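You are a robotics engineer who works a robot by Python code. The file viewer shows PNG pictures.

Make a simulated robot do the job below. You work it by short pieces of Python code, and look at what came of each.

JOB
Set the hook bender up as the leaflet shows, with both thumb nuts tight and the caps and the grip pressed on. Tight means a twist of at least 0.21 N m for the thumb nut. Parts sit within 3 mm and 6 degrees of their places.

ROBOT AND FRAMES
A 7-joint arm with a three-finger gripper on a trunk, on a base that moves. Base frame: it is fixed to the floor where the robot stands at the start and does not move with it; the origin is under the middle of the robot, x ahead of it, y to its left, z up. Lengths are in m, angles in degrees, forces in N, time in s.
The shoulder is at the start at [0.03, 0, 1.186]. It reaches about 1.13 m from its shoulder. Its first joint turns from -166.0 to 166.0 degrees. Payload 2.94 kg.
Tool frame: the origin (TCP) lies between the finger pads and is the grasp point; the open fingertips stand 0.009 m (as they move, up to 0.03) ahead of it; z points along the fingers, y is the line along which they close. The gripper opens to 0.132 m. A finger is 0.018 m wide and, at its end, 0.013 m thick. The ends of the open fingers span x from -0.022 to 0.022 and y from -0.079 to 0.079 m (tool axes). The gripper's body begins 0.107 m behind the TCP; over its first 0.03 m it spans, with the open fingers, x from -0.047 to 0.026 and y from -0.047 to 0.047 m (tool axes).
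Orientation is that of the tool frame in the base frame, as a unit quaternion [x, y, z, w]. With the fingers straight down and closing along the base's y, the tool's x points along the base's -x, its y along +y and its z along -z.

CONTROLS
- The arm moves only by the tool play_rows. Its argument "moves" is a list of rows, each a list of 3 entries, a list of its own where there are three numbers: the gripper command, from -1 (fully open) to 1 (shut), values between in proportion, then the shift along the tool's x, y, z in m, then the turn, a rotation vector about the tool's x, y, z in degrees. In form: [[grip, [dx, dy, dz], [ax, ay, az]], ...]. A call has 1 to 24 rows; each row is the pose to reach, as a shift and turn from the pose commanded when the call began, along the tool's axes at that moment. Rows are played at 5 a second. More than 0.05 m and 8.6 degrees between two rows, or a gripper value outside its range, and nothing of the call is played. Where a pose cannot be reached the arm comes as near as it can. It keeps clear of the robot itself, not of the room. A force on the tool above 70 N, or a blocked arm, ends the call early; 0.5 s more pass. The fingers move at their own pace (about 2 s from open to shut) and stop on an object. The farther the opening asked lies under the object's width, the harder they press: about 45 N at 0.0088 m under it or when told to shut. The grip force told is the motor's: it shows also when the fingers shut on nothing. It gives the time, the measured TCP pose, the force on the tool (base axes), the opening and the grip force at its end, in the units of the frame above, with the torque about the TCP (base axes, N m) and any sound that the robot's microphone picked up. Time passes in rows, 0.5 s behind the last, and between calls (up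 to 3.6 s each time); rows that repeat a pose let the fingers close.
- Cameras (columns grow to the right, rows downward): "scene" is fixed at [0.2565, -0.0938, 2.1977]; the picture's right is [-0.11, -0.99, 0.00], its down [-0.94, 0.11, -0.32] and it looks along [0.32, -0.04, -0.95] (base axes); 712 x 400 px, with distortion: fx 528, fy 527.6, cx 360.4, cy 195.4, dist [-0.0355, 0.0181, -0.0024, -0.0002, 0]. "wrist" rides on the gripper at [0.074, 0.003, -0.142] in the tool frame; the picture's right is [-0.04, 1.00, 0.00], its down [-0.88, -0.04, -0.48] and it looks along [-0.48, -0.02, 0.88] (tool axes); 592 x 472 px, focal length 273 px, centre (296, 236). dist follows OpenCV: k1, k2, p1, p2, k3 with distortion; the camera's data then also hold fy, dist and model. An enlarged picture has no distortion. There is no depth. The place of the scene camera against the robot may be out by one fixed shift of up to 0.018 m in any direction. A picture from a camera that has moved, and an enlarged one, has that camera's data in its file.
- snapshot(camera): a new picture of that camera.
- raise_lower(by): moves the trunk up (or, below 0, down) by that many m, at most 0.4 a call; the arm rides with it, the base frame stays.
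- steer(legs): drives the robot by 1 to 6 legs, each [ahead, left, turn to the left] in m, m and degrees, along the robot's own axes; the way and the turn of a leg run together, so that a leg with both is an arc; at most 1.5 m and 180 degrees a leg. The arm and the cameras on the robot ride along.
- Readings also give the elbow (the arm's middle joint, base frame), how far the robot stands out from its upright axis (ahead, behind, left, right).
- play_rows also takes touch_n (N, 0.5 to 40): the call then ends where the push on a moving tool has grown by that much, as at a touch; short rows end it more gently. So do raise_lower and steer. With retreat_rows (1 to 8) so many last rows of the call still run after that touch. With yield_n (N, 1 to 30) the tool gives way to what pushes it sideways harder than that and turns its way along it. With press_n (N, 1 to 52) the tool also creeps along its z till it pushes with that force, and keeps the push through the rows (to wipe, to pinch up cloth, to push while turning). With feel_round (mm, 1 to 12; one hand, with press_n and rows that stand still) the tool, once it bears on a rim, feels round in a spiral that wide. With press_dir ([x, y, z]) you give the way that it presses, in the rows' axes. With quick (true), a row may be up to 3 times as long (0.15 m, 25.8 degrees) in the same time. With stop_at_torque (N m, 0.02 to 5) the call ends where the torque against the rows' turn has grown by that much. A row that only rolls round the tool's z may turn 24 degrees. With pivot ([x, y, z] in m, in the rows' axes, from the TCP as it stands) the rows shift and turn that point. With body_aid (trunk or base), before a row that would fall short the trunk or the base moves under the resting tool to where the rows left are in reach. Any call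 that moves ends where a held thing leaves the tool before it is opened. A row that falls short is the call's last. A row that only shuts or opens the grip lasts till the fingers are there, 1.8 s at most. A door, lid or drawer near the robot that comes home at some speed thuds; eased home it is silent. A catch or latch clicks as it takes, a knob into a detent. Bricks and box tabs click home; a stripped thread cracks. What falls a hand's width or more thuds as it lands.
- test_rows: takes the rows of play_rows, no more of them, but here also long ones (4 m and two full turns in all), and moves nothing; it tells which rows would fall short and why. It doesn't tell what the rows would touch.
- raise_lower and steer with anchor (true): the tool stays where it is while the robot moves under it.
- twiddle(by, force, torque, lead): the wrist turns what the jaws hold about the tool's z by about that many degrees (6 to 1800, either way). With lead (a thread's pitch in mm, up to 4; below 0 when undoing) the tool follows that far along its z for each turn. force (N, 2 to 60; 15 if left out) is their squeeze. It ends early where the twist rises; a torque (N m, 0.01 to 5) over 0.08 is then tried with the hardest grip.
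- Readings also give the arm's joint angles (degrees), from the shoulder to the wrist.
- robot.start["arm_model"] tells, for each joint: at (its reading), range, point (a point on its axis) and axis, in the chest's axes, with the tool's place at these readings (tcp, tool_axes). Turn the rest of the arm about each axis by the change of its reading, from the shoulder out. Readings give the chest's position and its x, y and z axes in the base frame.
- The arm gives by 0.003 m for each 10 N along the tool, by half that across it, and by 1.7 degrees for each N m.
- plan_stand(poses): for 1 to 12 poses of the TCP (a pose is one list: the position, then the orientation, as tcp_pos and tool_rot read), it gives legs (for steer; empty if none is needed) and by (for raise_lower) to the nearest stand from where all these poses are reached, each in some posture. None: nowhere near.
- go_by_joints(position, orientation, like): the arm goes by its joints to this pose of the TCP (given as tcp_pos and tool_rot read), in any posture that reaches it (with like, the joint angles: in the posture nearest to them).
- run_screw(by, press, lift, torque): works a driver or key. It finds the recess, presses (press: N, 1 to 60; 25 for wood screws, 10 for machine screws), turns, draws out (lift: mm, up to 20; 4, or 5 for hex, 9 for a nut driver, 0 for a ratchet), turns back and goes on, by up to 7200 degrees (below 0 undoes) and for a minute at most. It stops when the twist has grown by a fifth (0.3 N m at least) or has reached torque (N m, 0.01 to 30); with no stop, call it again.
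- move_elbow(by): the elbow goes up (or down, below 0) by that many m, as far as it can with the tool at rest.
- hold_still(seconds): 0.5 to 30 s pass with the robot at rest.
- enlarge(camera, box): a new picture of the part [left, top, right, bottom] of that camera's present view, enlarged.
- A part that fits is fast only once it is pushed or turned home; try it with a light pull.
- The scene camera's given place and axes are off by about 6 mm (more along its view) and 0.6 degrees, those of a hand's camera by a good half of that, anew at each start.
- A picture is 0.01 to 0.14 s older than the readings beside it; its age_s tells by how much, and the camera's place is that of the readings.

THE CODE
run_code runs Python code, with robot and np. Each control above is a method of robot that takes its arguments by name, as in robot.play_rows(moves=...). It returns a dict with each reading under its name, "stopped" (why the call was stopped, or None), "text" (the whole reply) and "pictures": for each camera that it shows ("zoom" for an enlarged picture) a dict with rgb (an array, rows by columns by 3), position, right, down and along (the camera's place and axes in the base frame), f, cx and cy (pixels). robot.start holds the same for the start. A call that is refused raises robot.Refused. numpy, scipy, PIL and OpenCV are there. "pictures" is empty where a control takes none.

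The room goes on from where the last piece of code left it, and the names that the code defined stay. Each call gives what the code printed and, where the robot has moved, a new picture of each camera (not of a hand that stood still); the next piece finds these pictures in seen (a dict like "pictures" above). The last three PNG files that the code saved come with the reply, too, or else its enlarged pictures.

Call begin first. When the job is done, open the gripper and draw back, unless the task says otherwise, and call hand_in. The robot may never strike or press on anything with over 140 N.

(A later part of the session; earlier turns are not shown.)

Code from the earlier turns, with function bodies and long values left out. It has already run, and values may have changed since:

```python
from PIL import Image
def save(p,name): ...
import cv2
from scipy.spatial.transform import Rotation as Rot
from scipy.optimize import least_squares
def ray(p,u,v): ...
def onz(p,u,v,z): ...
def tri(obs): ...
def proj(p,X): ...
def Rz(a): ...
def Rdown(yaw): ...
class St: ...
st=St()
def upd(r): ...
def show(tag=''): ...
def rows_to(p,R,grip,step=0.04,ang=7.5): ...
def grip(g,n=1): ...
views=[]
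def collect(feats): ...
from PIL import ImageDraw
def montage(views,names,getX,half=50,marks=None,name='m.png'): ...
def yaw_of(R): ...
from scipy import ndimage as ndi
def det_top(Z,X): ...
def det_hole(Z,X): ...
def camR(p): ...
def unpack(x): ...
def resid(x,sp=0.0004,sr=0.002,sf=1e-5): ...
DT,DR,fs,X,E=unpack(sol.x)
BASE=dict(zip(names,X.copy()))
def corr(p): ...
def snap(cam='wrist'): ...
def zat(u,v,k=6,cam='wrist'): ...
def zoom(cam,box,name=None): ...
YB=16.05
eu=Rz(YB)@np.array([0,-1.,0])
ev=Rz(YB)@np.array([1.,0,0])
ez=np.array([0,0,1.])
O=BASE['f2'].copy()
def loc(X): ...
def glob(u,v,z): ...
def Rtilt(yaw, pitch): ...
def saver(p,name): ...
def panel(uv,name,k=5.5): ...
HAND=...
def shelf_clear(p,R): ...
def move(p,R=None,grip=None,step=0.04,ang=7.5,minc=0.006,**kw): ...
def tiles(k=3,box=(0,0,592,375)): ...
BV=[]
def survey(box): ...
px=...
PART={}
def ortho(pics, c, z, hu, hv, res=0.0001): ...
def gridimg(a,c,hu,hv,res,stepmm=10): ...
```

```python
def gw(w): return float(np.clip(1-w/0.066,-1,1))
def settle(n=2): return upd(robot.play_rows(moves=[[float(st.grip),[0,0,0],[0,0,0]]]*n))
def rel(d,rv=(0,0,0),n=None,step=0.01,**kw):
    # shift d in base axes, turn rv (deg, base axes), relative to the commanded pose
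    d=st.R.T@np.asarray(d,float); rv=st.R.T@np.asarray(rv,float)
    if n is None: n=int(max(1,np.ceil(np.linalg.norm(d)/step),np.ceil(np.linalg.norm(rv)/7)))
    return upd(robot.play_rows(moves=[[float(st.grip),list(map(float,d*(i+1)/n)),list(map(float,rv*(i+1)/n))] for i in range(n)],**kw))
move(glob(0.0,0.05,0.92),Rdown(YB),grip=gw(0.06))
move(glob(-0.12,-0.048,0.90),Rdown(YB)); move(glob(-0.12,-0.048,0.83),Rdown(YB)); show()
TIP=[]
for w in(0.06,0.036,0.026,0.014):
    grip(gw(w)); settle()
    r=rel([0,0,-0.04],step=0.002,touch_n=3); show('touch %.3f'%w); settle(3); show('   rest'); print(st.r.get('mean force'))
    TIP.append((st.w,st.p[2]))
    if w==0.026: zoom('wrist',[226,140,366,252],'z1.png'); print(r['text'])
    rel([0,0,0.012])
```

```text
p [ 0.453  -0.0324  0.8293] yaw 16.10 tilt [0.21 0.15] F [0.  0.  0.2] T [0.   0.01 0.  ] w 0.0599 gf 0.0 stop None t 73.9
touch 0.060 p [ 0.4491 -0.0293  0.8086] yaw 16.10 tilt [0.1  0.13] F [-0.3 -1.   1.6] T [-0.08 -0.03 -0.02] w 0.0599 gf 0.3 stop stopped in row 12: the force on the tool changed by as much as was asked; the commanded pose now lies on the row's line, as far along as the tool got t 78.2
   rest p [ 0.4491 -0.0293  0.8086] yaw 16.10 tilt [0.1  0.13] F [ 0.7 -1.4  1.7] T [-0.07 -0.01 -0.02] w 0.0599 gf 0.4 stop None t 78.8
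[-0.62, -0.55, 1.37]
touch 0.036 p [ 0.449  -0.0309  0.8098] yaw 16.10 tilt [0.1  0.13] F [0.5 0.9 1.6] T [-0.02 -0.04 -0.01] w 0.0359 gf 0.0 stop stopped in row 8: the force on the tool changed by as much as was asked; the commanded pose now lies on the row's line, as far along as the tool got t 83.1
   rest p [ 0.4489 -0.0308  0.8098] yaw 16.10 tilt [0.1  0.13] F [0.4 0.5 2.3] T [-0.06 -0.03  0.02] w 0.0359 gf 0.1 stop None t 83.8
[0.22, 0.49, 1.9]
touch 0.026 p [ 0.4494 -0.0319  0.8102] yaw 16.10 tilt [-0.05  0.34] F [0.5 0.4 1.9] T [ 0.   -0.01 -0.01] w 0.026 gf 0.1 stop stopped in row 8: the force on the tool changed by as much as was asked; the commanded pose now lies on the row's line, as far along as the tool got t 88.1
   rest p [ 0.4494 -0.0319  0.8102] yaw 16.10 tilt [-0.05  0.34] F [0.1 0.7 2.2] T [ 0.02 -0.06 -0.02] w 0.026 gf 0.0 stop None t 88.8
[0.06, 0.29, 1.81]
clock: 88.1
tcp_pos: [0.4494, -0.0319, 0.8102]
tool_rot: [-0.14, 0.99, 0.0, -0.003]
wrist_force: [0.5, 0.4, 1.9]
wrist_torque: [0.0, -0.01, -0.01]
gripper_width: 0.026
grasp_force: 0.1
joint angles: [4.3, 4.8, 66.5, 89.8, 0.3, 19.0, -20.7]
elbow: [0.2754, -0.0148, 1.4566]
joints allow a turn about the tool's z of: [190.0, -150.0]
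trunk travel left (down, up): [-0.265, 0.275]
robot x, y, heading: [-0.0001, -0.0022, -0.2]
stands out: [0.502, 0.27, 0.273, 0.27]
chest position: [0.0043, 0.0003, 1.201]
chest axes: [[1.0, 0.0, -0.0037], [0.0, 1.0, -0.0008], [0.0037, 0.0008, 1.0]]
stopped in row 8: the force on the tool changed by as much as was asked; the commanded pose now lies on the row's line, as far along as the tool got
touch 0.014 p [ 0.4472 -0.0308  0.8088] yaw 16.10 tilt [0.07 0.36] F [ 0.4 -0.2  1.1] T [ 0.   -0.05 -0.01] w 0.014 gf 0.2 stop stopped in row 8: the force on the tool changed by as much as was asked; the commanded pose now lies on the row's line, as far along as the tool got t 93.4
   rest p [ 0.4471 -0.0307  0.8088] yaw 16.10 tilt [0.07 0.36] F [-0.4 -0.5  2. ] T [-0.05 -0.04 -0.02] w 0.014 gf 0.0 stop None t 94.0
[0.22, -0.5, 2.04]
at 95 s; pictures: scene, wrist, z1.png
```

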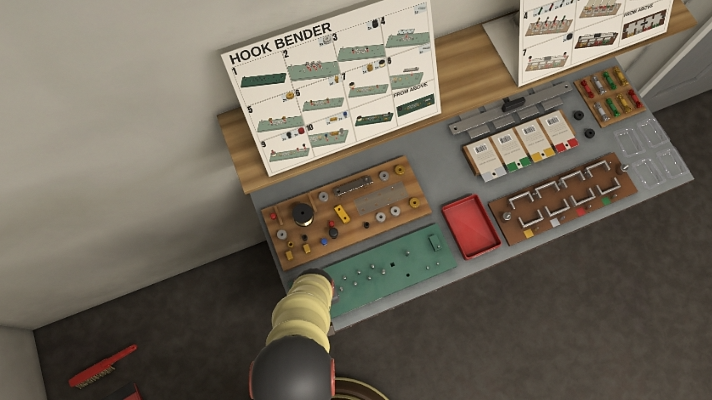

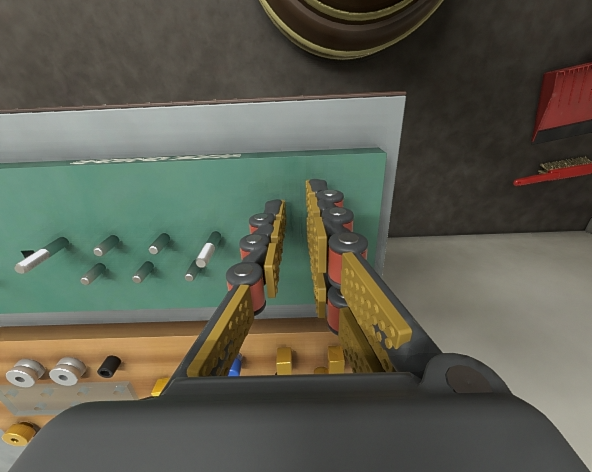

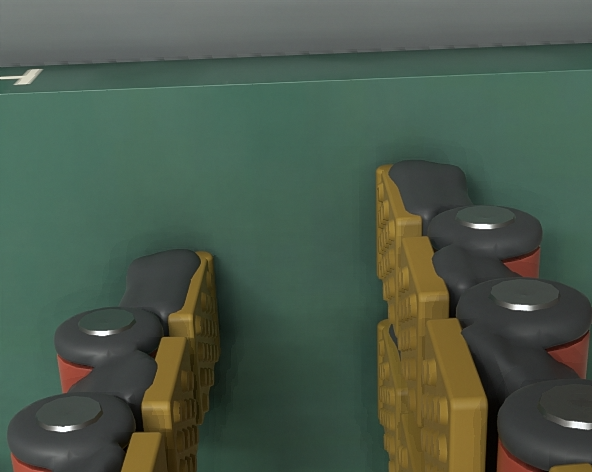

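```python
MAP=dict(BASE)
def apply_fix(p,fix):
    q=dict(p);Re=Rot.from_rotvec(fix[3:]).as_matrix();C=Re@camR(p);q['right'],q['down'],q['along']=C.T
    q['position']=p['tcp']+Re@(p['position']-p['tcp'])+fix[:3]; q['tcp']=p['tcp']+fix[:3]; q['Rt']=Re@p['Rt']; return q
def finger_mask(P,X):
    # rough test whether the fingers or body hide X
    u,v=proj(P,X)
    if not(10<u<582 and 10<v<365): return True
    if v<172: return False
    hw=st.w/2
    a=proj(P,st.p+st.R@np.array([0,-hw,0.02]))[0]; b=proj(P,st.p+st.R@np.array([0,hw,0.02]))[0]
    k=(v-180)*0.62
    return (a-32-k<u<a+6) or (b-6<u<b+36+k)
def locate(use=None,k=5,verbose=False,maxz=5):
    P=snap(); zs=[];ob=[]
    cand=[n for n in (use or MAP) if not finger_mask(P,MAP[n])]
    cand.sort(key=lambda n:np.linalg.norm(MAP[n]-P['position']))
    for n in cand:
        X=MAP[n];got=None
        for Z in zs:
            a,b=proj(Z,X)
            if 55<a<537 and 55<b<417: got=Z;break
        if got is None:
            if len(zs)>=maxz: continue
            got=zat(*proj(P,X),k); zs.append(got)
        try: m=(det_hole if n in('sqL','sqR','hole') else det_top)(got,X)
        except Exception as e: m=None
        if m is not None: ob.append((n,got,np.array(m)))
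    def res(x):
        return np.r_[np.concatenate([(proj(apply_fix(Z,x),MAP[n])-m)/0.7 for n,Z,m in ob]),x[:3]/0.0008,x[3:]/0.0015]
    s=least_squares(res,np.zeros(6),loss='cauchy',f_scale=3,x_scale=1e-3)
    s=least_squares(res,least_squares(res,np.zeros(6),loss='soft_l1',x_scale=1e-3).x,loss='cauchy',f_scale=2,x_scale=1e-3)
    e=np.linalg.norm(s.fun[:-6].reshape(-1,2),axis=1)*0.7
    if verbose: print('fix',(s.x[:3]*1000).round(2),np.degrees(s.x[3:]).round(2),{n:round(v,1) for (n,_,_),v in zip(ob,e)})
    return s.x
move(glob(-0.12,-0.048,0.87),Rdown(YB)); move(glob(0.0,0.03,0.87),Rdown(YB),grip=gw(0.04)); settle()
cmd=np.zeros(3); p0=None
for d in [(0,0,0),(0,0,0),(0.001,0,0),(0.001,0,0),(-0.001,0,0),(0,0.001,0),(0,0,-0.01),(0,0,-0.01),(0,0,0.01),(0,0,0.01),(0.0003,0,0),(0,0,0)]:
    rel(d); cmd+=d; fx=locate(maxz=3)
    if p0 is None: p0=st.p+fx[:3]
    print(d,'read',((st.p-p0-cmd)*1000).round(1),'true',((st.p+fx[:3]-p0-cmd)*1000).round(2),'rot',np.degrees(fx[3:]).round(2),st.r['chest position'])
```

```text
(0, 0, 0) read [ 0.6  0.9 -0.7] true [0. 0. 0.] rot [-0.01  0.01  0.06] [0.0051, -0.0011, 1.201]
(0, 0, 0) read [ 0.7  0.9 -0.7] true [ 0.09 -0.02  0.03] rot [-0.01  0.    0.06] [0.0052, -0.0011, 1.201]
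(0.001, 0, 0) read [ 1.1  0.2 -0.6] true [ 1.01  0.52 -0.06] rot [ 0.    0.   -0.01] [0.0054, -0.0011, 1.201]
(0.001, 0, 0) read [ 0.3  1.9 -1.7] true [ 0.13  1.67 -1.57] rot [ 0.01 -0.    0.01] [0.0051, -0.0011, 1.201]
(-0.001, 0, 0) read [ 0.5  2.5 -3.1] true [ 0.9   2.41 -1.83] rot [-0.02 -0.02  0.  ] [0.0052, -0.0011, 1.201]
(0, 0.001, 0) read [ 1.6  3.  -3.5] true [ 2.2   2.51 -2.48] rot [-0.02 -0.    0.04] [0.0052, -0.001, 1.201]
(0, 0, -0.01) read [ 3.2  3.2 -2.8] true [ 3.85  3.1  -1.83] rot [-0.    0.02  0.04] [0.0056, -0.0011, 1.201]
(0, 0, -0.01) read [ 0.5  3.1 -3.3] true [ 0.62  3.03 -2.92] rot [ 0.02  0.03 -0.05] [0.0055, -0.0011, 1.201]
(0, 0, 0.01) read [ 1.7  3.2 -3.3] true [ 2.52  3.12 -2.18] rot [-0.   -0.01 -0.03] [0.005, -0.001, 1.201]
(0, 0, 0.01) read [ 2.2  2.7 -2.7] true [ 2.78  2.93 -1.38] rot [-0.01 -0.01 -0.03] [0.0049, -0.001, 1.201]
(0.0003, 0, 0) read [ 0.2  3.5 -4.3] true [-0.74  3.65 -3.24] rot [0.   0.01 0.05] [0.0052, -0.001, 1.201]
(0, 0, 0) read [ 0.2  3.4 -4.3] true [-0.74  3.53 -3.42] rot [0.01 0.01 0.05] [0.0052, -0.0011, 1.201]
at 105 s; pictures: scene, wrist, 364_zoom.png, 365_zoom.png, 366_zoom.png
```

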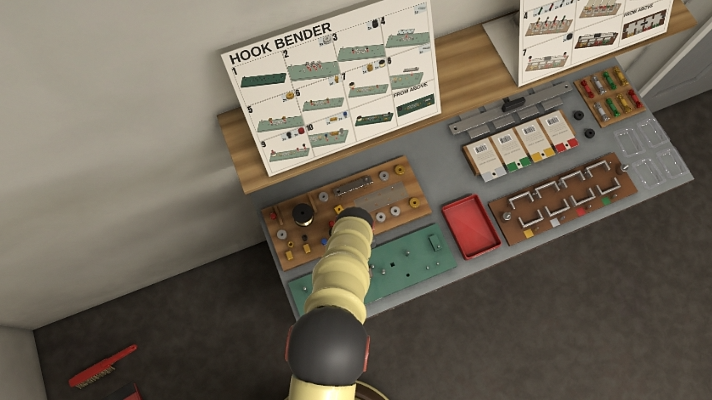

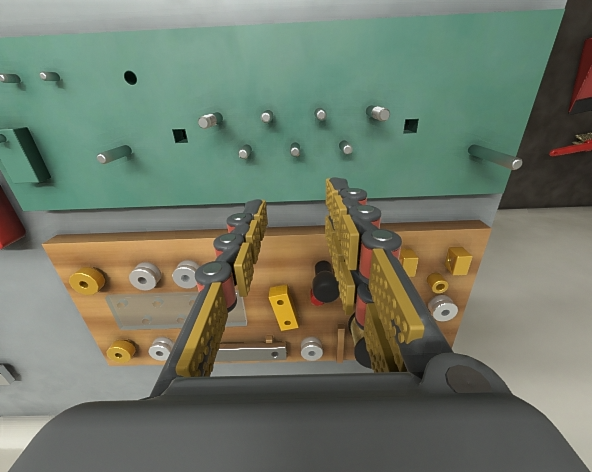

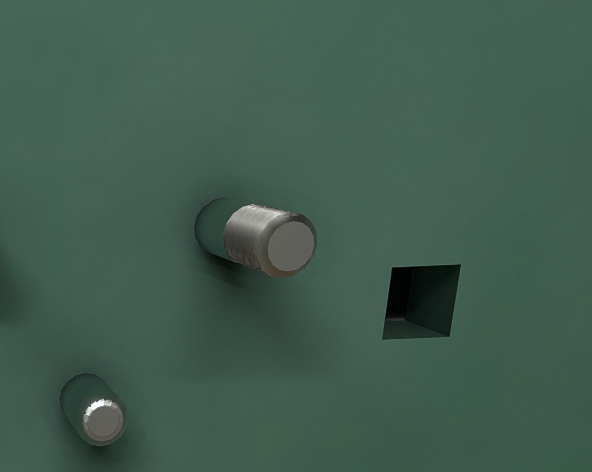

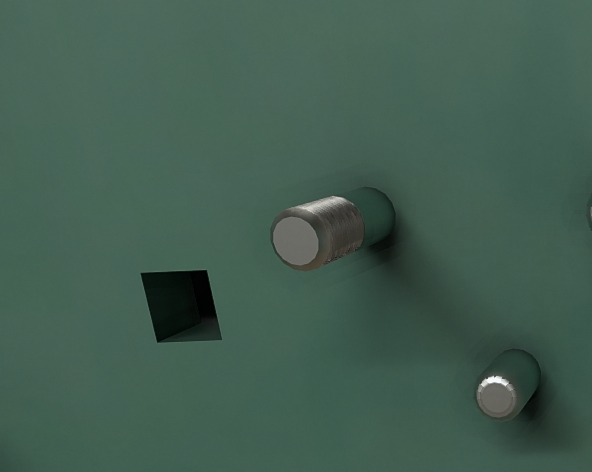

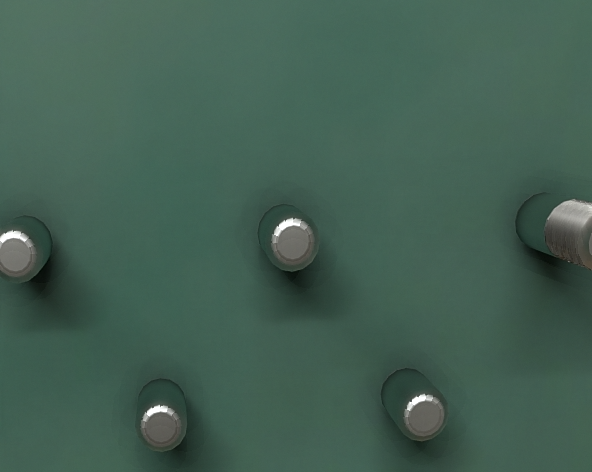

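```python
def true_p(**kw):
    fx=locate(maxz=3,**kw); return st.p+fx[:3]
last=true_p()
def rep(tag):
    global last
    t=true_p(); print(tag,'d true',((t-last)*1000).round(2),'read-true',((st.p-t)*1000).round(1),st.r['joint angles'],st.r['clock']); last=t
for by in(-0.01,-0.005,0.015,-0.002,0.002):
    upd(robot.raise_lower(by=by)); rep('trunk %.3f'%by)
upd(robot.raise_lower(by=-0.01,touch_n=3)); rep('trunk touch')
upd(robot.raise_lower(by=0.01,touch_n=3)); rep('trunk touch')
for d in(-0.005,-0.005,0.005,0.005):
    rel([0,0,d],n=1,touch_n=3); rep('touch %.3f'%d)
for d in(0.00001,0.0001,0.0001):
    rel([0,0,d],n=1); rep('tiny %.5f'%d)
```

```text
trunk -0.010 d true [  2.18  -1.48 -10.6 ] read-true [-0.4  0.7 -0.9] [13.5, 13.5, 55.5, 77.5, 0.0, 33.3, -29.6] 106.0
trunk -0.005 d true [ 0.2  -0.3  -2.41] read-true [ 0.   0.9 -1.3] [13.5, 13.2, 55.6, 77.5, 0.0, 33.5, -29.6] 106.7
trunk 0.015 d true [-0.26  3.13 13.31] read-true [ 0.4 -1.  -0.3] [13.5, 13.1, 55.4, 77.6, 0.0, 33.6, -29.5] 107.7
trunk -0.002 d true [-0.38 -2.15 -1.61] read-true [ 0.7  0.5 -1.5] [13.5, 13.3, 55.5, 77.5, 0.0, 33.5, -29.5] 108.3
trunk 0.002 d true [-0.26 -1.53  1.88] read-true [-0.5  1.1 -0.8] [13.5, 13.0, 55.4, 77.7, 0.0, 33.6, -29.5] 109.0
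trunk touch d true [  0.99   0.7  -11.81] read-true [0.3 0.6 0.4] [13.4, 13.3, 55.7, 77.3, 0.0, 33.6, -29.5] 110.1
trunk touch d true [-0.01  1.04 12.84] read-true [-0.5  0.1 -2.7] [13.5, 13.0, 55.6, 77.5, 0.0, 33.7, -29.5] 111.4
touch -0.005 d true [ 0.96  0.19 -6.83] read-true [-0.4 -0.6 -0.6] [13.4, 13.6, 55.7, 77.2, 0.0, 33.4, -29.5] 112.1
touch -0.005 d true [ 2.55 -0.89 -5.75] read-true [-0.7  0.4 -0.6] [13.5, 14.3, 55.7, 76.8, 0.0, 33.0, -29.6] 112.8
touch 0.005 d true [-3.27 -1.46  6.09] read-true [ 0.6 -0.1 -0.6] [13.6, 13.7, 55.6, 77.1, 0.0, 33.3, -29.7] 113.6
touch 0.005 d true [-0.18  0.91  4.83] read-true [-0.6  0.6 -0.5] [13.5, 13.1, 55.5, 77.5, 0.0, 33.6, -29.6] 114.2
tiny 0.00001 d true [ 0.29 -0.09 -0.11] read-true [-0.5  0.6 -0.5] [13.5, 13.1, 55.5, 77.5, 0.0, 33.7, -29.6] 114.5
tiny 0.00010 d true [-0.21  0.04  0.13] read-true [-0.5  0.5 -0.5] [13.5, 13.1, 55.5, 77.5, 0.0, 33.7, -29.6] 114.8
tiny 0.00010 d true [ 0.07  0.   -0.01] read-true [-0.6  0.5 -0.5] [13.5, 13.1, 55.5, 77.5, 0.0, 33.7, -29.6] 115.1
at 115 s; pictures: scene, wrist, 439_zoom.png, 440_zoom.png, 441_zoom.png
```

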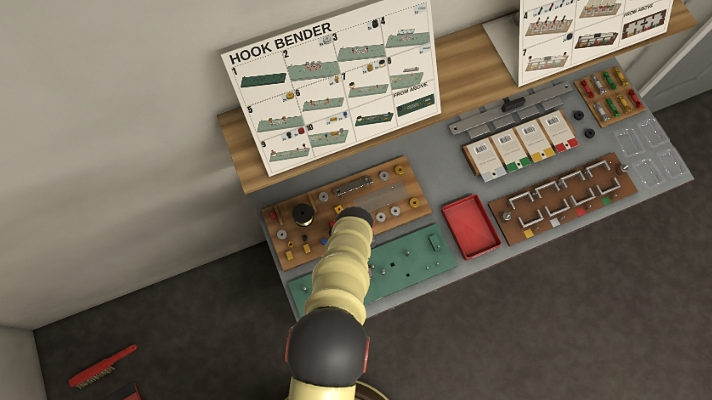

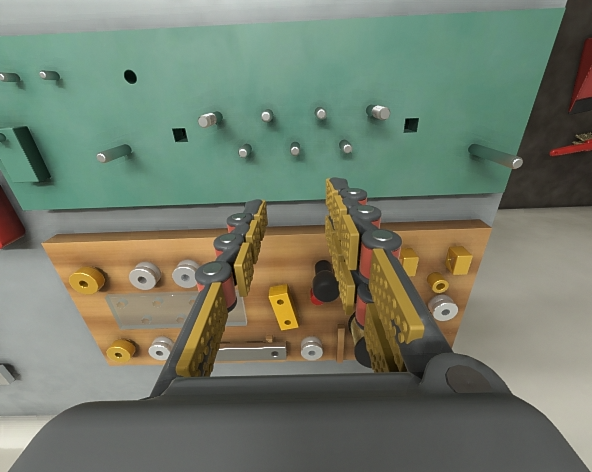

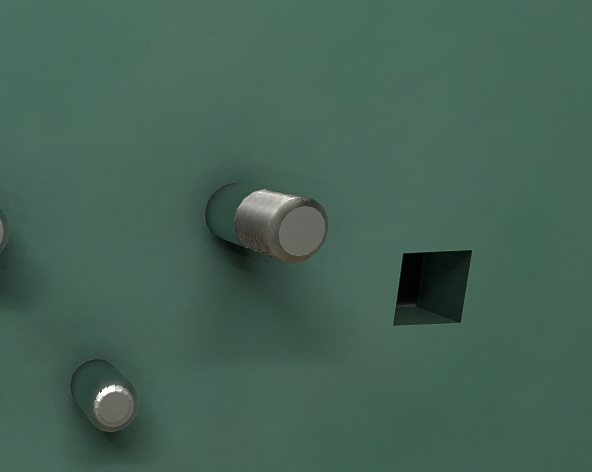

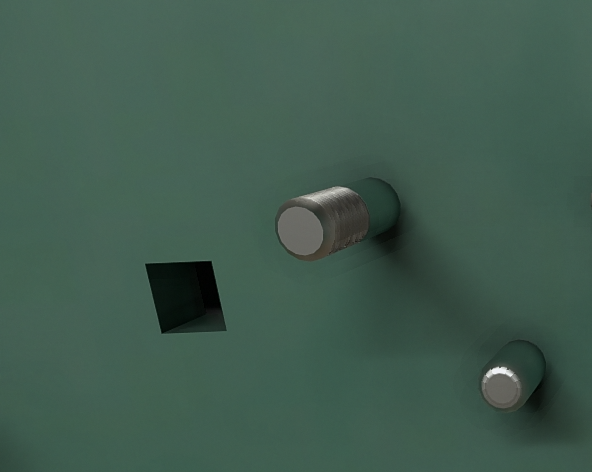

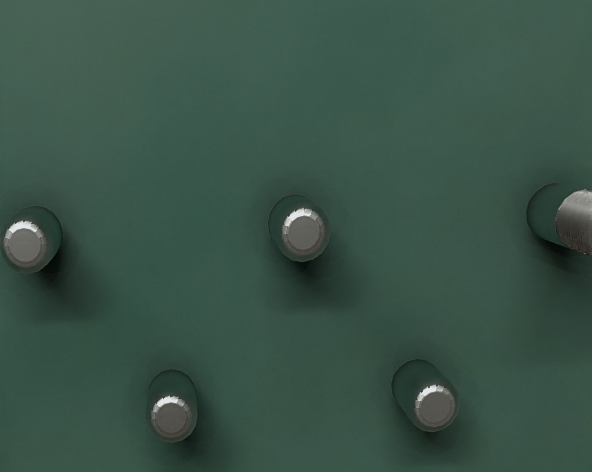

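```python
rel([0,0,-0.0024],n=24); rep('24x0.1 z')
rel([0.0024,0,0],n=24); rep('24x0.1 x')
rel([0,0.0036,0],n=24); rep('24x0.15 y')
rel([0,0,0.0048],n=24); rep('24x0.2 z')
rel([0,0,-0.006],n=24); rep('24x0.25 z')
rel([0,0,0.0012],n=12,touch_n=3); rep('12x0.1 z touch')
rel([0.0005,0,0],n=5); rep('5x0.1 x')
rel([0,0,0],n=10); rep('still')
```

```text
24x0.1 z d true [-0.72  1.71  0.14] read-true [-0.3 -0.8 -1.9] [13.5, 13.3, 55.5, 77.4, 0.0, 33.5, -29.6] 120.1
24x0.1 x d true [ 2.95 -0.46 -1.55] read-true [0.3 0.5 0.2] [13.4, 13.4, 55.4, 77.3, 0.0, 33.6, -29.5] 125.0
24x0.15 y d true [-0.13  2.84 -0.16] read-true [ 0.1 -0.  -0.8] [13.1, 13.6, 55.3, 77.3, 0.0, 33.6, -29.2] 130.2
24x0.2 z d true [-1.27  1.16  3.99] read-true [-1.   0.5  0.1] [13.0, 13.1, 55.2, 77.7, 0.0, 33.9, -29.1] 135.1
24x0.25 z d true [ 0.41  0.02 -4.06] read-true [ 0.3  0.4 -1.7] [13.1, 13.6, 55.3, 77.4, 0.0, 33.4, -29.1] 140.3
12x0.1 z touch d true [ 1.51 -1.11 -0.53] read-true [ 0.2  0.2 -1.2] [13.0, 13.7, 55.2, 77.3, 0.0, 33.6, -29.1] 142.9
5x0.1 x d true [ 0.11  0.13 -0.11] read-true [ 0.2  0.1 -1.1] [13.0, 13.6, 55.2, 77.3, 0.0, 33.6, -29.1] 144.0
still d true [-0.11 -0.01  0.06] read-true [ 0.2  0.2 -1.2] [13.0, 13.6, 55.2, 77.3, 0.0, 33.6, -29.1] 146.1
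at 146 s; pictures: scene, wrist, 480_zoom.png, 481_zoom.png, 482_zoom.png
```

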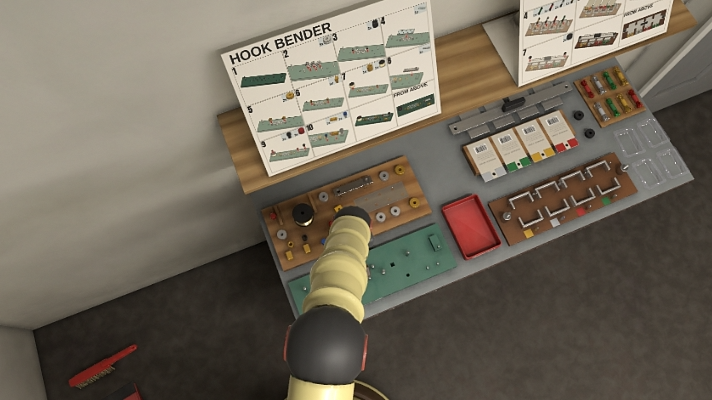

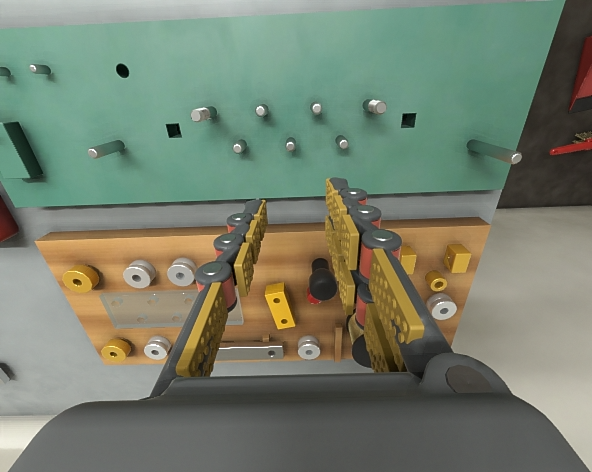

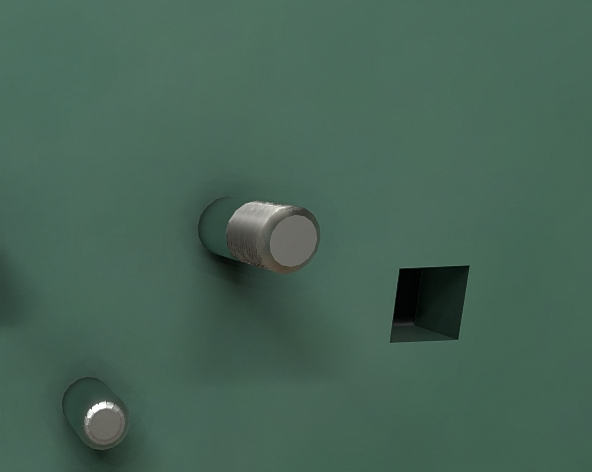

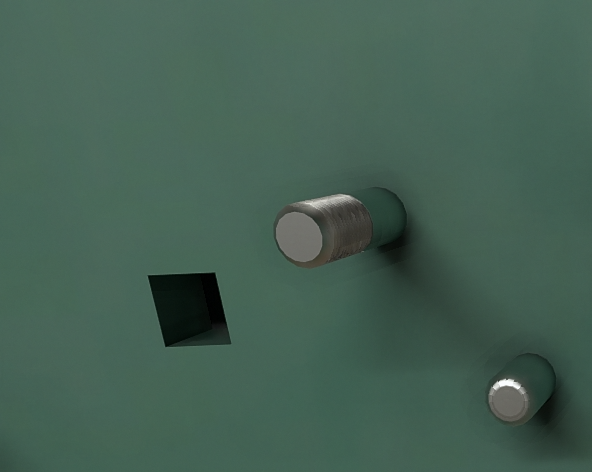

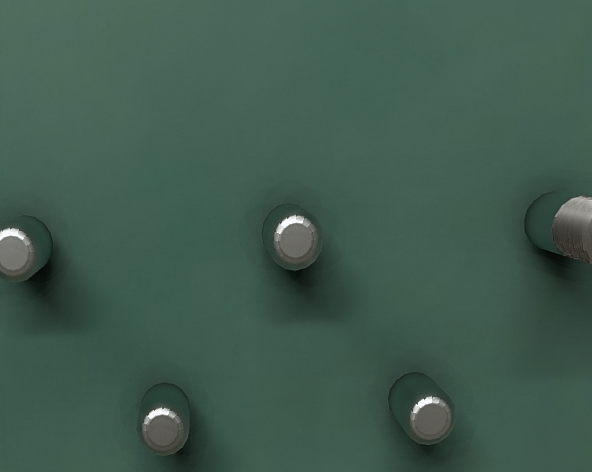

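```python
def reset_cmd(): st.c=st.p.copy(); st.Rc=st.R.copy(); st.P=np.ones(3)*1.1e-3**2; st.Pr=0.003**2
reset_cmd()
def play(rows,**kw):
    r=upd(robot.play_rows(moves=rows,**kw)); st.grip=rows[-1][0]
    d=st.Rc@np.array(rows[-1][1]); rv=np.array(rows[-1][2]); L=np.linalg.norm(d)
    snd=[l for l in r['text'].split('\n') if l.lower().startswith(('sound','heard','micro'))]
    if snd: print('SOUND',snd)
    if any(k in kw for k in('press_n','yield_n','feel_round','pivot','retreat_rows')): reset_cmd(); return r
    if r['stopped']:
        if np.linalg.norm(rv)>1 or L<1e-6 or 'as much as was asked' not in r['stopped']: reset_cmd(); return r
        e=d/L; st.c=st.c+e*((st.p-st.c)@e); st.P=st.P+e**2*1.1e-3**2; return r
    st.c=st.c+d; st.Rc=st.Rc@Rot.from_rotvec(rv,degrees=True).as_matrix()
    if L>0.0009 or np.linalg.norm(rv)>0.5:
        st.P=st.P+(np.sqrt(st.Pr)*L)**2+(0.0001)**2; st.Pr+=(0.0004)**2+(0.002*np.radians(np.linalg.norm(rv)))**2
        if np.linalg.norm(st.p-st.c)>0.006 and np.linalg.norm(st.F)<4:
            print('off by',((st.p-st.c)*1000).round(1),[l for l in r['text'].split('\n') if 'short' in l]); reset_cmd(); return r
        if np.linalg.norm(st.F)<3.0:
            K=st.P/(st.P+1.1e-3**2); st.c=st.c+K*(st.p-st.c); st.P=st.P*(1-K)
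            k=st.Pr/(st.Pr+0.003**2); st.Rc=st.Rc@Rot.from_rotvec(k*Rot.from_matrix(st.Rc.T@st.R).as_rotvec()).as_matrix(); st.Pr*=1-k
    return r
def rows_to(p,R,grip,step=0.04,ang=7.5):
    d=st.Rc.T@(np.asarray(p,float)-st.c); rv=Rot.from_matrix(st.Rc.T@R).as_rotvec(degrees=True)
    n=int(max(1,np.ceil(np.linalg.norm(d)/step),np.ceil(np.linalg.norm(rv)/ang)))
    return [[float(grip),list(map(float,d*(i+1)/n)),list(map(float,rv*(i+1)/n))] for i in range(n)]
def move(p,R=None,grip=None,step=0.03,ang=7.5,minc=0.006,quiet=False,**kw):
    if R is None: R=st.Rc
    if grip is not None: st.grip=grip
    p=np.asarray(p,float)
    dy=yaw_of(R)-yaw_of(st.Rc)
    if abs(dy)>150:
        move((p+st.c)/2,Rdown(yaw_of(st.Rc)+dy/2),None,step,ang,**kw)
    rv=Rot.from_matrix(st.Rc.T@R).as_rotvec()
    c=min(shelf_clear(st.c+(p-st.c)*s,st.Rc@Rot.from_rotvec(rv*s).as_matrix()) for s in np.linspace(0.05,1,20))
    if c<minc: raise RuntimeError('shelf clearance %.4f'%c)
    for it in range(10):
        rows=rows_to(p,R,st.grip,step,ang)
        r=play(rows[:24],**kw)
        if len(rows)<=24 or r['stopped']: break
    if r['stopped'] and not quiet: print('STOPPED',r['stopped'])
    return r
def rel(d,step=0.01,**kw): return move(st.c+np.asarray(d,float),None,step=step,**kw)
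def grip(g,n=1): return play([[float(g),[0,0,0],[0,0,0]]]*n)
def settle(n=2): return grip(st.grip,n)
def show(tag=''):
    r=st.r; y=yaw_of(st.R); z=st.R[:,2]
    print(tag,'loc',(loc(st.p)*1000).round(1),'cmd',(loc(st.c)*1000).round(1),'yaw-YB %.1f'%(y-YB),'lean uv',np.degrees([z@eu,z@ev]).round(1),'F uvz',np.array([st.F@eu,st.F@ev,st.F[2]]).round(1),'T',st.T,'w',st.w,'gf',r['grasp_force'],'t',r['clock'],('STOP '+r['stopped'][:60]) if r['stopped'] else '')
def sample(Z,G):
    uv=proj(Z,G)
    return np.stack([ndi.map_coordinates(Z['rgb'][...,k].astype(float),[uv[...,1]-.5,uv[...,0]-.5],order=1,mode='nearest') for k in range(3)],-1)
def fit_circle(Z,c,r0,sr=0.0015,iters=3,amask=None,fixr=False,sign=0):
    c=np.array(c,float);r=r0;A=np.linspace(0,2*np.pi,90,endpoint=False)
    if amask is not None: A=A[amask(A)]
    D=np.cos(A)[:,None]*eu+np.sin(A)[:,None]*ev
    for it in range(iters):
        s=sr*(1,0.5,0.25,0.2)[it]; s=max(s,0.0003); rs=np.arange(r-s-0.0002,r+s+0.0002,0.00004)
        I=sample(Z,c+D[:,None,:]*rs[None,:,None]); dI=ndi.gaussian_filter1d(I,2.5,axis=1,order=1)
        g=np.linalg.norm(dI,axis=2) if sign==0 else sign*dI.sum(2)
        g[:,:4]=0;g[:,-4:]=0
        k=g.argmax(1); pts=(c+D*rs[k][:,None])[:,:2]
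        f=lambda x:(np.linalg.norm(pts-x[:2],axis=1)-(r0 if fixr else x[2]))*1000
        x=np.r_[c[:2],r]
        x=least_squares(f,x,loss='soft_l1',f_scale=0.1,x_scale=1e-3).x
        x=least_squares(f,x,loss='cauchy',f_scale=0.07,x_scale=1e-3).x
        c[:2]=x[:2];r=r0 if fixr else x[2]
    return c,r,np.mean(np.abs(f(x))<0.12)
def best_tile(T,X):
    def m(p):
        u,v=proj(p,X);return min(u,592-u,v,472-v)
    Z=max(T,key=m);return Z if m(Z)>45 else None
for n,r0 in dict(rolA=.0045,rolB=.0045,rolC=.0045,rolD=.0045,rolE=.0045,nutA=.0043,nutB=.0043,spcA=.0047,spcB=.0047,bush=.0044,spool=.0044,k1=.0036,k2=.0036,lh=.0045).items():
    o=[];rr=[]
    for i,V in enumerate(BV):
        if n not in px[i]: continue
        Z=best_tile(V['T'],PART[n])
        if Z is None: continue
        c,r,q=fit_circle(Z,onz(V['P'],px[i][n][0]+.5,px[i][n][1]+.5,PART[n][2]),r0,sr=0.002)
        if q>0.55:o.append((Z,*proj(Z,c)));rr.append(round(r*2000,2))
    if len(o)>1:
        X,res=tri(o);print(n,(loc(X)*1000).round(1),(res*1000).round(1),rr);PART[n]=X
    else: print(n,'few',rr)
```

```text
rolA [157.9 120.6 795.1] [0.4 1.3 1.1] [np.float64(8.95), np.float64(8.98), np.float64(9.1)]
rolB [114.1 119.8 795. ] [0.4 1.3 1.1] [np.float64(8.99), np.float64(9.02), np.float64(9.16)]
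rolC [-155.3  176.4  793.8] [0.7 1.2 0.9] [np.float64(8.98), np.float64(9.0), np.float64(9.03)]
rolD few [np.float64(9.04)]
rolE few [np.float64(9.01)]
nutA [215.4 121.  800. ] [0.1 0.1] [np.float64(8.77), np.float64(8.83)]
nutB [218.8 227.8 795.5] [0.3 0.8 0.9] [np.float64(8.74), np.float64(8.77), np.float64(7.72)]
spcA [ 69.5 114.4 794.3] [0.4 1.2 1.1] [np.float64(9.18), np.float64(9.13), np.float64(9.14)]
spcB [-100.5  145.2  794.5] [0.7 1.2 1.1] [np.float64(9.02), np.float64(9.14), np.float64(9.08)]
bush [-142.3  140.9  794. ] [0.7 1.2 1. ] [np.float64(8.9), np.float64(8.94), np.float64(8.96)]
spool [-82.2 202.9 820.9] [1.3 0.6 1.4] [np.float64(9.05), np.float64(9.0), np.float64(9.06)]
k1 [ 21.  153.4 796.6] [1.4 0.8 1.2] [np.float64(7.21), np.float64(7.18), np.float64(7.1)]
k2 [ 15.1 182.8 796.6] [1.4 0.8 1.3] [np.float64(7.2), np.float64(7.18), np.float64(7.09)]
lh [ 33.5 232.6 796.6] [0.4 1.3 1.2] [np.float64(9.68), np.float64(9.4), np.float64(9.63)]
at 146 s; pictures: none, as the robot has not moved
```

```python
EXT=0.0295
def tip_pose(X,R,xoff=0.0,yoff=0.0):
    # TCP such that the fingertip centre is at X
    return np.asarray(X)-R@np.array([xoff,yoff,EXT])
def mark(Z,pts,name,circles=()):
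    im=Image.fromarray(Z['rgb']);d=ImageDraw.Draw(im)
    for X in pts:
        u,v=proj(Z,X);d.line([u-5,v,u+5,v],fill='red');d.line([u,v-5,u,v+5],fill='red')
    A=np.linspace(0,2*np.pi,36,endpoint=False)
    for c,r in circles:
        for u,v in proj(Z,c+r*(np.cos(A)[:,None]*eu+np.sin(A)[:,None]*ev)): d.ellipse([u-1,v-1,u+0.5,v+0.5],fill='cyan')
    im.save(name)
def zoomX(X,k=6):
    P=snap(); return zat(*proj(P,X),k)
def find_hole(Z,c,r0,rng=0.004):
    # coarse search for a circular edge of radius r0 in the plane of c, then a fine fit
    cl=loc(c);res=0.0001;h=rng+r0+0.001
    a=ortho(Z,cl[:2],c[2],h,h,res).astype(np.float32); a=cv2.GaussianBlur(a,(0,0),1.2)
    gx=cv2.Sobel(a,cv2.CV_32F,1,0);gy=cv2.Sobel(a,cv2.CV_32F,0,1)
    n=a.shape[0];m=int(rng/res);acc=np.zeros((2*m+1,2*m+1))
    for t in np.linspace(0,2*np.pi,48,endpoint=False):
        g=np.linalg.norm(gx*np.cos(t)+gy*np.sin(t),axis=2); g=np.minimum(g,40)
        x=int(round(n/2+r0/res*np.cos(t)));y=int(round(n/2+r0/res*np.sin(t)))
        acc+=g[y-m:y+m+1,x-m:x+m+1]
    j,i=np.unravel_index(ndi.gaussian_filter(acc,1).argmax(),acc.shape)
    c2=c+(i-m)*res*eu-(j-m)*res*ev
    return fit_circle(Z,c2,r0,sr=0.0005)
R=Rdown(YB); X=PART['rolB'].copy()
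move(tip_pose(X+[0,0,0.06],R),R,grip=gw(0.035)); move(tip_pose(X+[0,0,0.012],R),R); show()
Z=zoomX(X,5); c,r,q=find_hole(Z,X,0.0045); print(loc(c),r,q); c2,r2,q2=fit_circle(Z,c,0.013,sr=0.001); print(loc(c2),r2,q2)
mark(Z,[c],'z1.png',[(c,r),(c2,r2)])
```

```text
loc [111.9 120.3 837.3] cmd [113.3 120.  836.8] yaw-YB -0.2 lean uv [0.  0.2] F uvz [ 1.2 -0.   0.4] T [ 0.    0.02 -0.01] w 0.0354 gf 0.0 t 148.6 
[0.1145 0.1184 0.795 ] 0.0044224784805509355 0.9666666666666667
[0.1145 0.1181 0.795 ] 0.012806744075725783 0.8666666666666667
at 149 s; pictures: scene, wrist, z1.png
```

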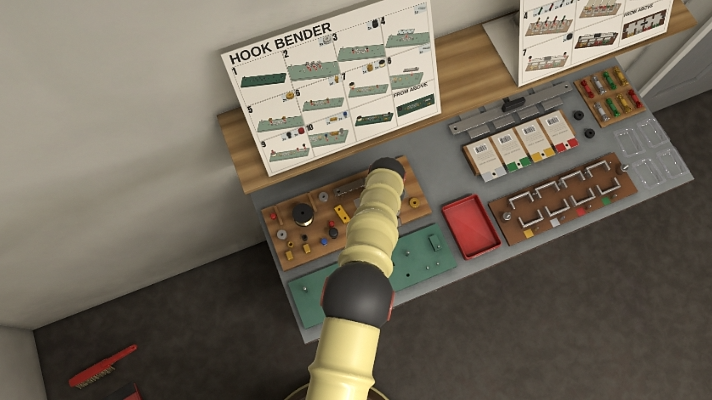

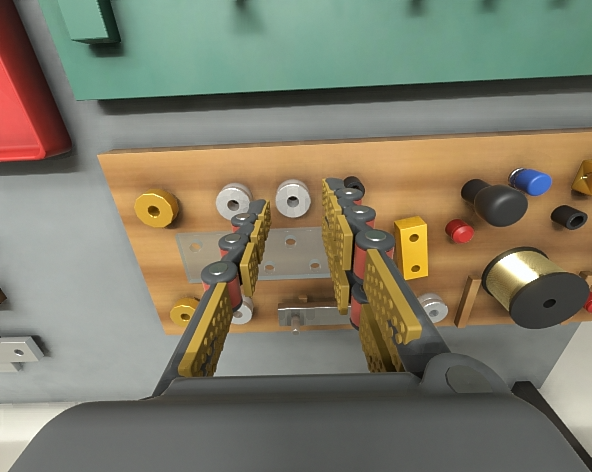

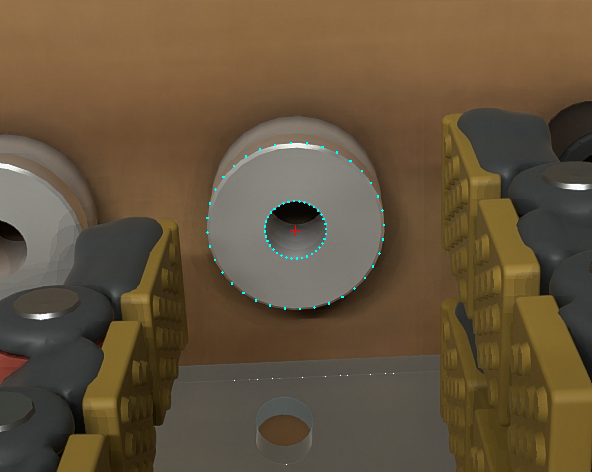

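```python
def down_touch(z,tn=3,step=0.003):
    # straight down until TCP z or a touch
    return move(np.r_[st.c[:2],z],None,step=step,touch_n=tn,quiet=True)
move(tip_pose(glob(0.1135,0.1196,0.80),R),R); show()
r=down_touch(0.805); show(); zoom('wrist',[226,140,366,252],'z1.png')
```

```text
loc [113.8 119.4 830.8] cmd [113.6 119.5 829.8] yaw-YB -0.2 lean uv [-0.1  0.2] F uvz [-0.2  0.5  1.7] T [ 0.    0.02 -0.04] w 0.0354 gf 0.0 t 149.6 
 loc [112.5 120.  808.3] cmd [113.6 119.5 808.3] yaw-YB -0.2 lean uv [0.  0.2] F uvz [ 0.  -0.3 -0.1] T [-0.02  0.02  0.04] w 0.0354 gf 0.1 t 152.1 STOP stopped in row 9: the force on the tool changed by as much a
at 152 s; pictures: scene, wrist, z1.png
```

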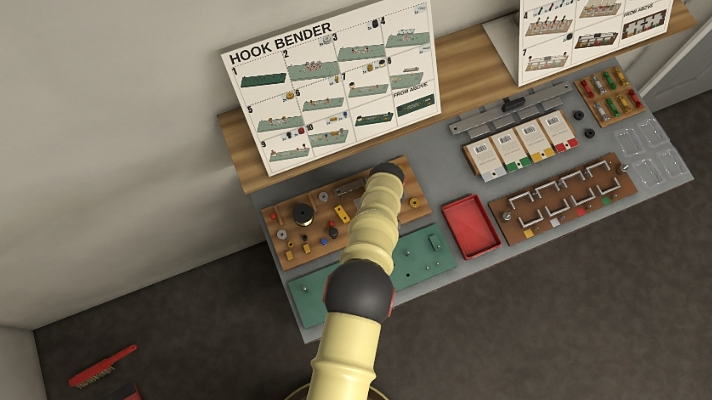

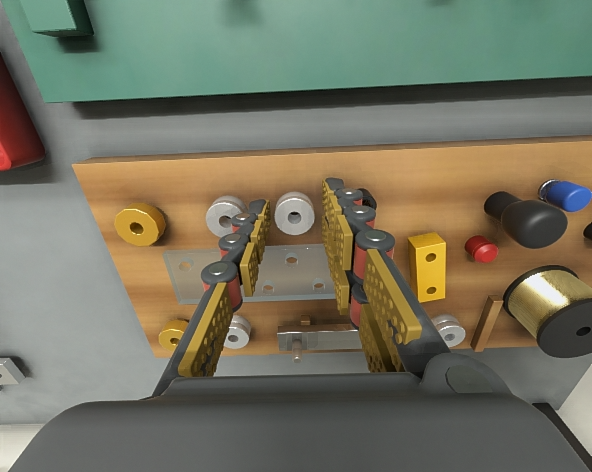

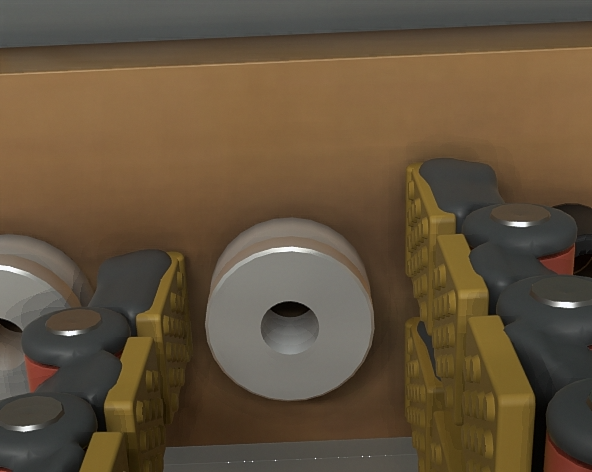

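```python
def tool_of(X,P): return P['Rt'].T@(np.asarray(X)-P['tcp'])
rel([0,0,0.004]); show()
grip(gw(0.019)); settle(2); show()
X=glob(0.1135,0.1196,0.792);Z=zoomX(X); c,r,q=find_hole(Z,X,0.0045); print(loc(c),r,q,tool_of(c,Z)); mark(Z,[c],'z1.png',[(c,r)])
T0=tool_of(c,Z)
rel([0,0,0.04]); show()
X=st.p+st.R@T0;Z=zoomX(X); c,r,q=find_hole(Z,X,0.0045); print(loc(c),r,q,tool_of(c,Z)); c2,r2,q2=fit_circle(Z,c,0.013,sr=0.001,amask=lambda A:np.sin(A)>-0.2);print(tool_of(c2,Z),r2,q2); mark(Z,[c],'z2.png',[(c,r),(c2,r2)])
```

```text
loc [114.4 119.1 813.6] cmd [113.8 119.5 813. ] yaw-YB -0.2 lean uv [-0.1  0.4] F uvz [-0.2 -0.  -0.2] T [-0.02  0.   -0.03] w 0.0354 gf 0.1 t 152.6 
 loc [114.4 119.5 813.5] cmd [113.8 119.5 813. ] yaw-YB -0.2 lean uv [-0.3  0. ] F uvz [ 0.   0.  -0.2] T [ 0.02 -0.02 -0.04] w 0.0247 gf 25.4 t 154.3 
[0.1145 0.1201 0.792 ] 0.004479778288601417 1.0 [-0.0006 -0.0002  0.0215]
 loc [112.7 120.9 855.9] cmd [113.6 119.7 854.1] yaw-YB -0.2 lean uv [-0.3  0.2] F uvz [-0.5 -0.5 -0.7] T [-0.01  0.02  0.01] w 0.0247 gf 25.6 t 155.7 
[0.1131 0.12   0.8344] 0.004491850022041874 0.9777777777777777 [ 0.001  -0.0005  0.0215]
[ 0.001  -0.0005  0.0215] 0.012496530503017429 0.78
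at 156 s; pictures: scene, wrist, z1.png, z2.png
```

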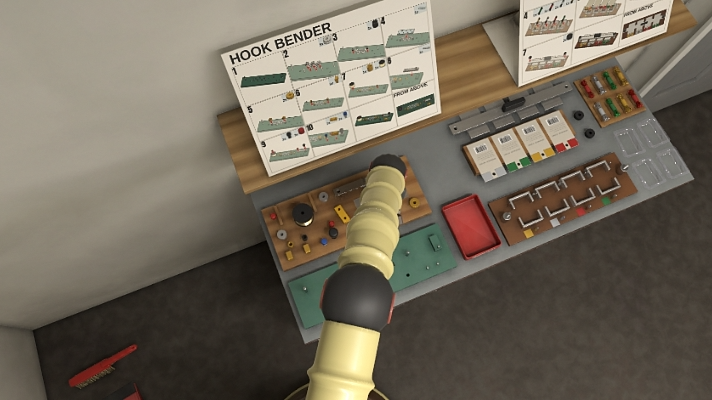

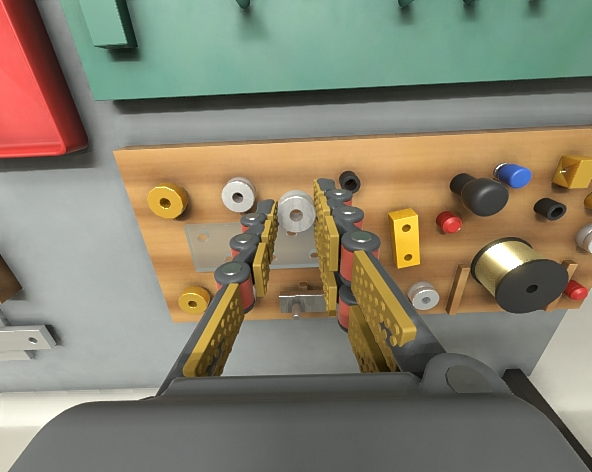

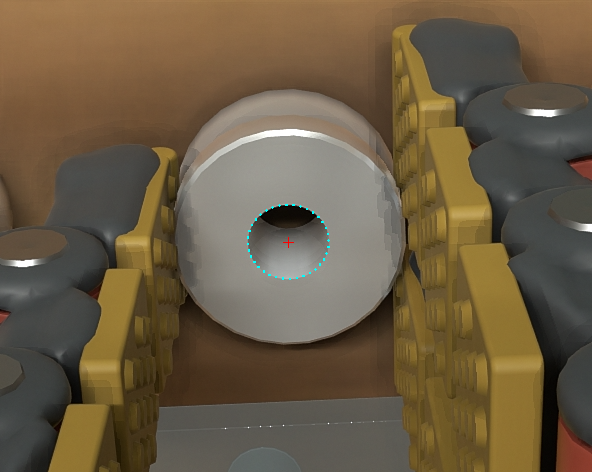

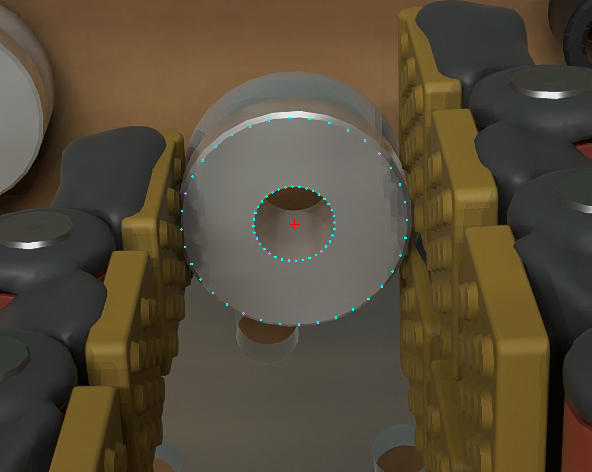

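```python
r=robot.snapshot(camera='wrist'); print({k:v for k,v in r.items() if k not in('pictures','text')}); print(st.p,st.r['tool_rot'])
p=r['pictures']['wrist']
Ms=[];ts=[]
for V in views:
    ts.append(V['R'].T@(V['P']['position']-V['p'])); Ms.append(V['R'].T@camR(V['P']))
ts=np.array(ts);print((ts*1000).round(1)); Mr=Rot.from_matrix(np.array(Ms)); print(np.degrees((Mr*Mr.mean().inv()).as_rotvec()).round(2))
print(st.R.T@(p['position']-st.p))
```

```text
{'stopped': None, 'taken': ''}
[ 0.6755 -0.2094  0.8559] [-0.138, 0.99, 0.003, 0.001]
[[  73.3    3.4 -142.5]
 [  75.     4.2 -142.3]
 [  74.5    2.9 -142.4]
 [  74.1    3.9 -143.7]
 [  73.2    3.6 -144.2]
 [  73.2    3.2 -144. ]
 [  74.     3.1 -144.7]
 [  73.3    2.3 -142.5]
 [  74.7    2.  -143.8]
 [  74.7    2.7 -143.7]
 [  74.4    3.2 -143.9]
 [  74.1    2.9 -144. ]
 [  75.2    4.1 -143.5]]
[[-0.03 -0.13  0.  ]
 [ 0.04  0.14 -0.03]
 [ 0.    0.05 -0.05]
 [-0.03  0.01  0.11]
 [ 0.03 -0.13 -0.04]
 [-0.04 -0.01 -0.01]
 [ 0.07 -0.06  0.13]
 [ 0.07  0.15 -0.14]
 [-0.05 -0.05 -0.03]
 [-0.07 -0.02  0.03]
 [ 0.07 -0.16 -0.02]
 [-0.16  0.09  0.02]
 [ 0.1   0.12  0.03]]
[ 0.0748  0.0028 -0.1435]
at 156 s; pictures: none, as the robot has not moved
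```

```python
TM=ts.mean(0); RM=Mr.mean().as_matrix()
def corr(p):
    if 'corr' in p: return p
    q=dict(p);C=camR(p)
    Rt=C@RM.T; tcp=np.array(p['position'])-Rt@TM
    if np.linalg.norm(tcp-st.p)<0.004:
        tcp=(tcp+st.p)/2; Rt=Rt@Rot.from_rotvec(0.3*Rot.from_matrix(Rt.T@st.R).as_rotvec()).as_matrix()
    C=Rt@RM; q['position']=tcp+Rt@TM+C@DT;C=C@Rot.from_rotvec(DR).as_matrix()
    q['right'],q['down'],q['along']=C.T;q['corr']=True;q['tcp']=tcp;q['Rt']=Rt;return q
def toolpic(Z):
    # same picture with the camera given in a frame that is the tool frame, upright part along -z
    return Z
def inhand(T,r0,name=None,rng=0.003,k=6):
    P=snap();X=P['tcp']+P['Rt']@T;Z=zat(*proj(P,X),k); X=Z['tcp']+Z['Rt']@T
    c,r,q=find_hole(Z,X,r0,rng)
    if name: mark(Z,[c],name,[(c,r)])
    T2=tool_of(c,Z); print('in hand',(T2*1000).round(2),'r %.3f q %.2f'%(r*1000,q)); return T2
TH=inhand(np.array([0,0,0.0215]),0.0045)
def place_pose(X,T,R): return np.asarray(X)-R@T
def locate(use=None,k=5,verbose=False,maxz=4):
    P=snap(); zs=[];ob=[]
    cand=[n for n in (use or MAP) if not finger_mask(P,MAP[n])]
    cand.sort(key=lambda n:np.linalg.norm(MAP[n]-P['position']))
    for n in cand:
        X=MAP[n];got=None
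        for Z in zs:
            a,b=proj(Z,X)
            if 55<a<537 and 55<b<417: got=Z;break
        if got is None:
            if len(zs)>=maxz: continue
            got=zat(*proj(P,X),k); zs.append(got)
        try: m=(det_hole if n in('sqL','sqR','hole') else det_top)(got,X)
        except Exception as e: m=None
        if m is not None: ob.append((n,got,np.array(m)))
    if not ob:
        print('no features'); return P
    def res(x):
        return np.r_[np.concatenate([(proj(apply_fix(Z,x),MAP[n])-m)/0.7 for n,Z,m in ob]),x[:3]/0.0006,x[3:]/0.0012]
    s=least_squares(res,least_squares(res,np.zeros(6),loss='soft_l1',x_scale=1e-3).x,loss='cauchy',f_scale=2,x_scale=1e-3)
    e=np.linalg.norm(s.fun[:-6].reshape(-1,2),axis=1)*0.7
    if verbose: print('fix',(s.x[:3]*1000).round(2),np.degrees(s.x[3:]).round(2),{n:float(round(v,1)) for (n,_,_),v in zip(ob,e)})
    st.fix=s.x
    return apply_fix(P,s.x)
R=Rdown(YB-90)
move(glob(0.10,0.07,0.88),Rdown(YB))
move(place_pose(MAP['f1']+[0,0,0.045],TH,R),R); show()
P=locate(verbose=True); print((loc(P['tcp']+P['Rt']@TH)-loc(MAP['f1']))*1000)
```

```text
in hand [-0.01  0.07 21.5 ] r 4.494 q 0.96
 loc [ 39.   -0.5 866.2] cmd [ 39.8  -0.2 866.4] yaw-YB -89.8 lean uv [0.3 0. ] F uvz [ 1.  -0.2 -1.1] T [-0.01 -0.03  0.02] w 0.0247 gf 25.7 t 159.6 
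fix [0.56 0.07 0.32] [-0.03 -0.01  0.01] {'sL': 0.2, 'f3': 0.3, 'n2': 0.4, 'f2': 0.2, 'n1': 0.3, 'pivot': 0.5}
[-1.0807  0.333  44.8787]
at 160 s; pictures: scene, wrist, 509_zoom.png, 510_zoom.png, 511_zoom.png
```

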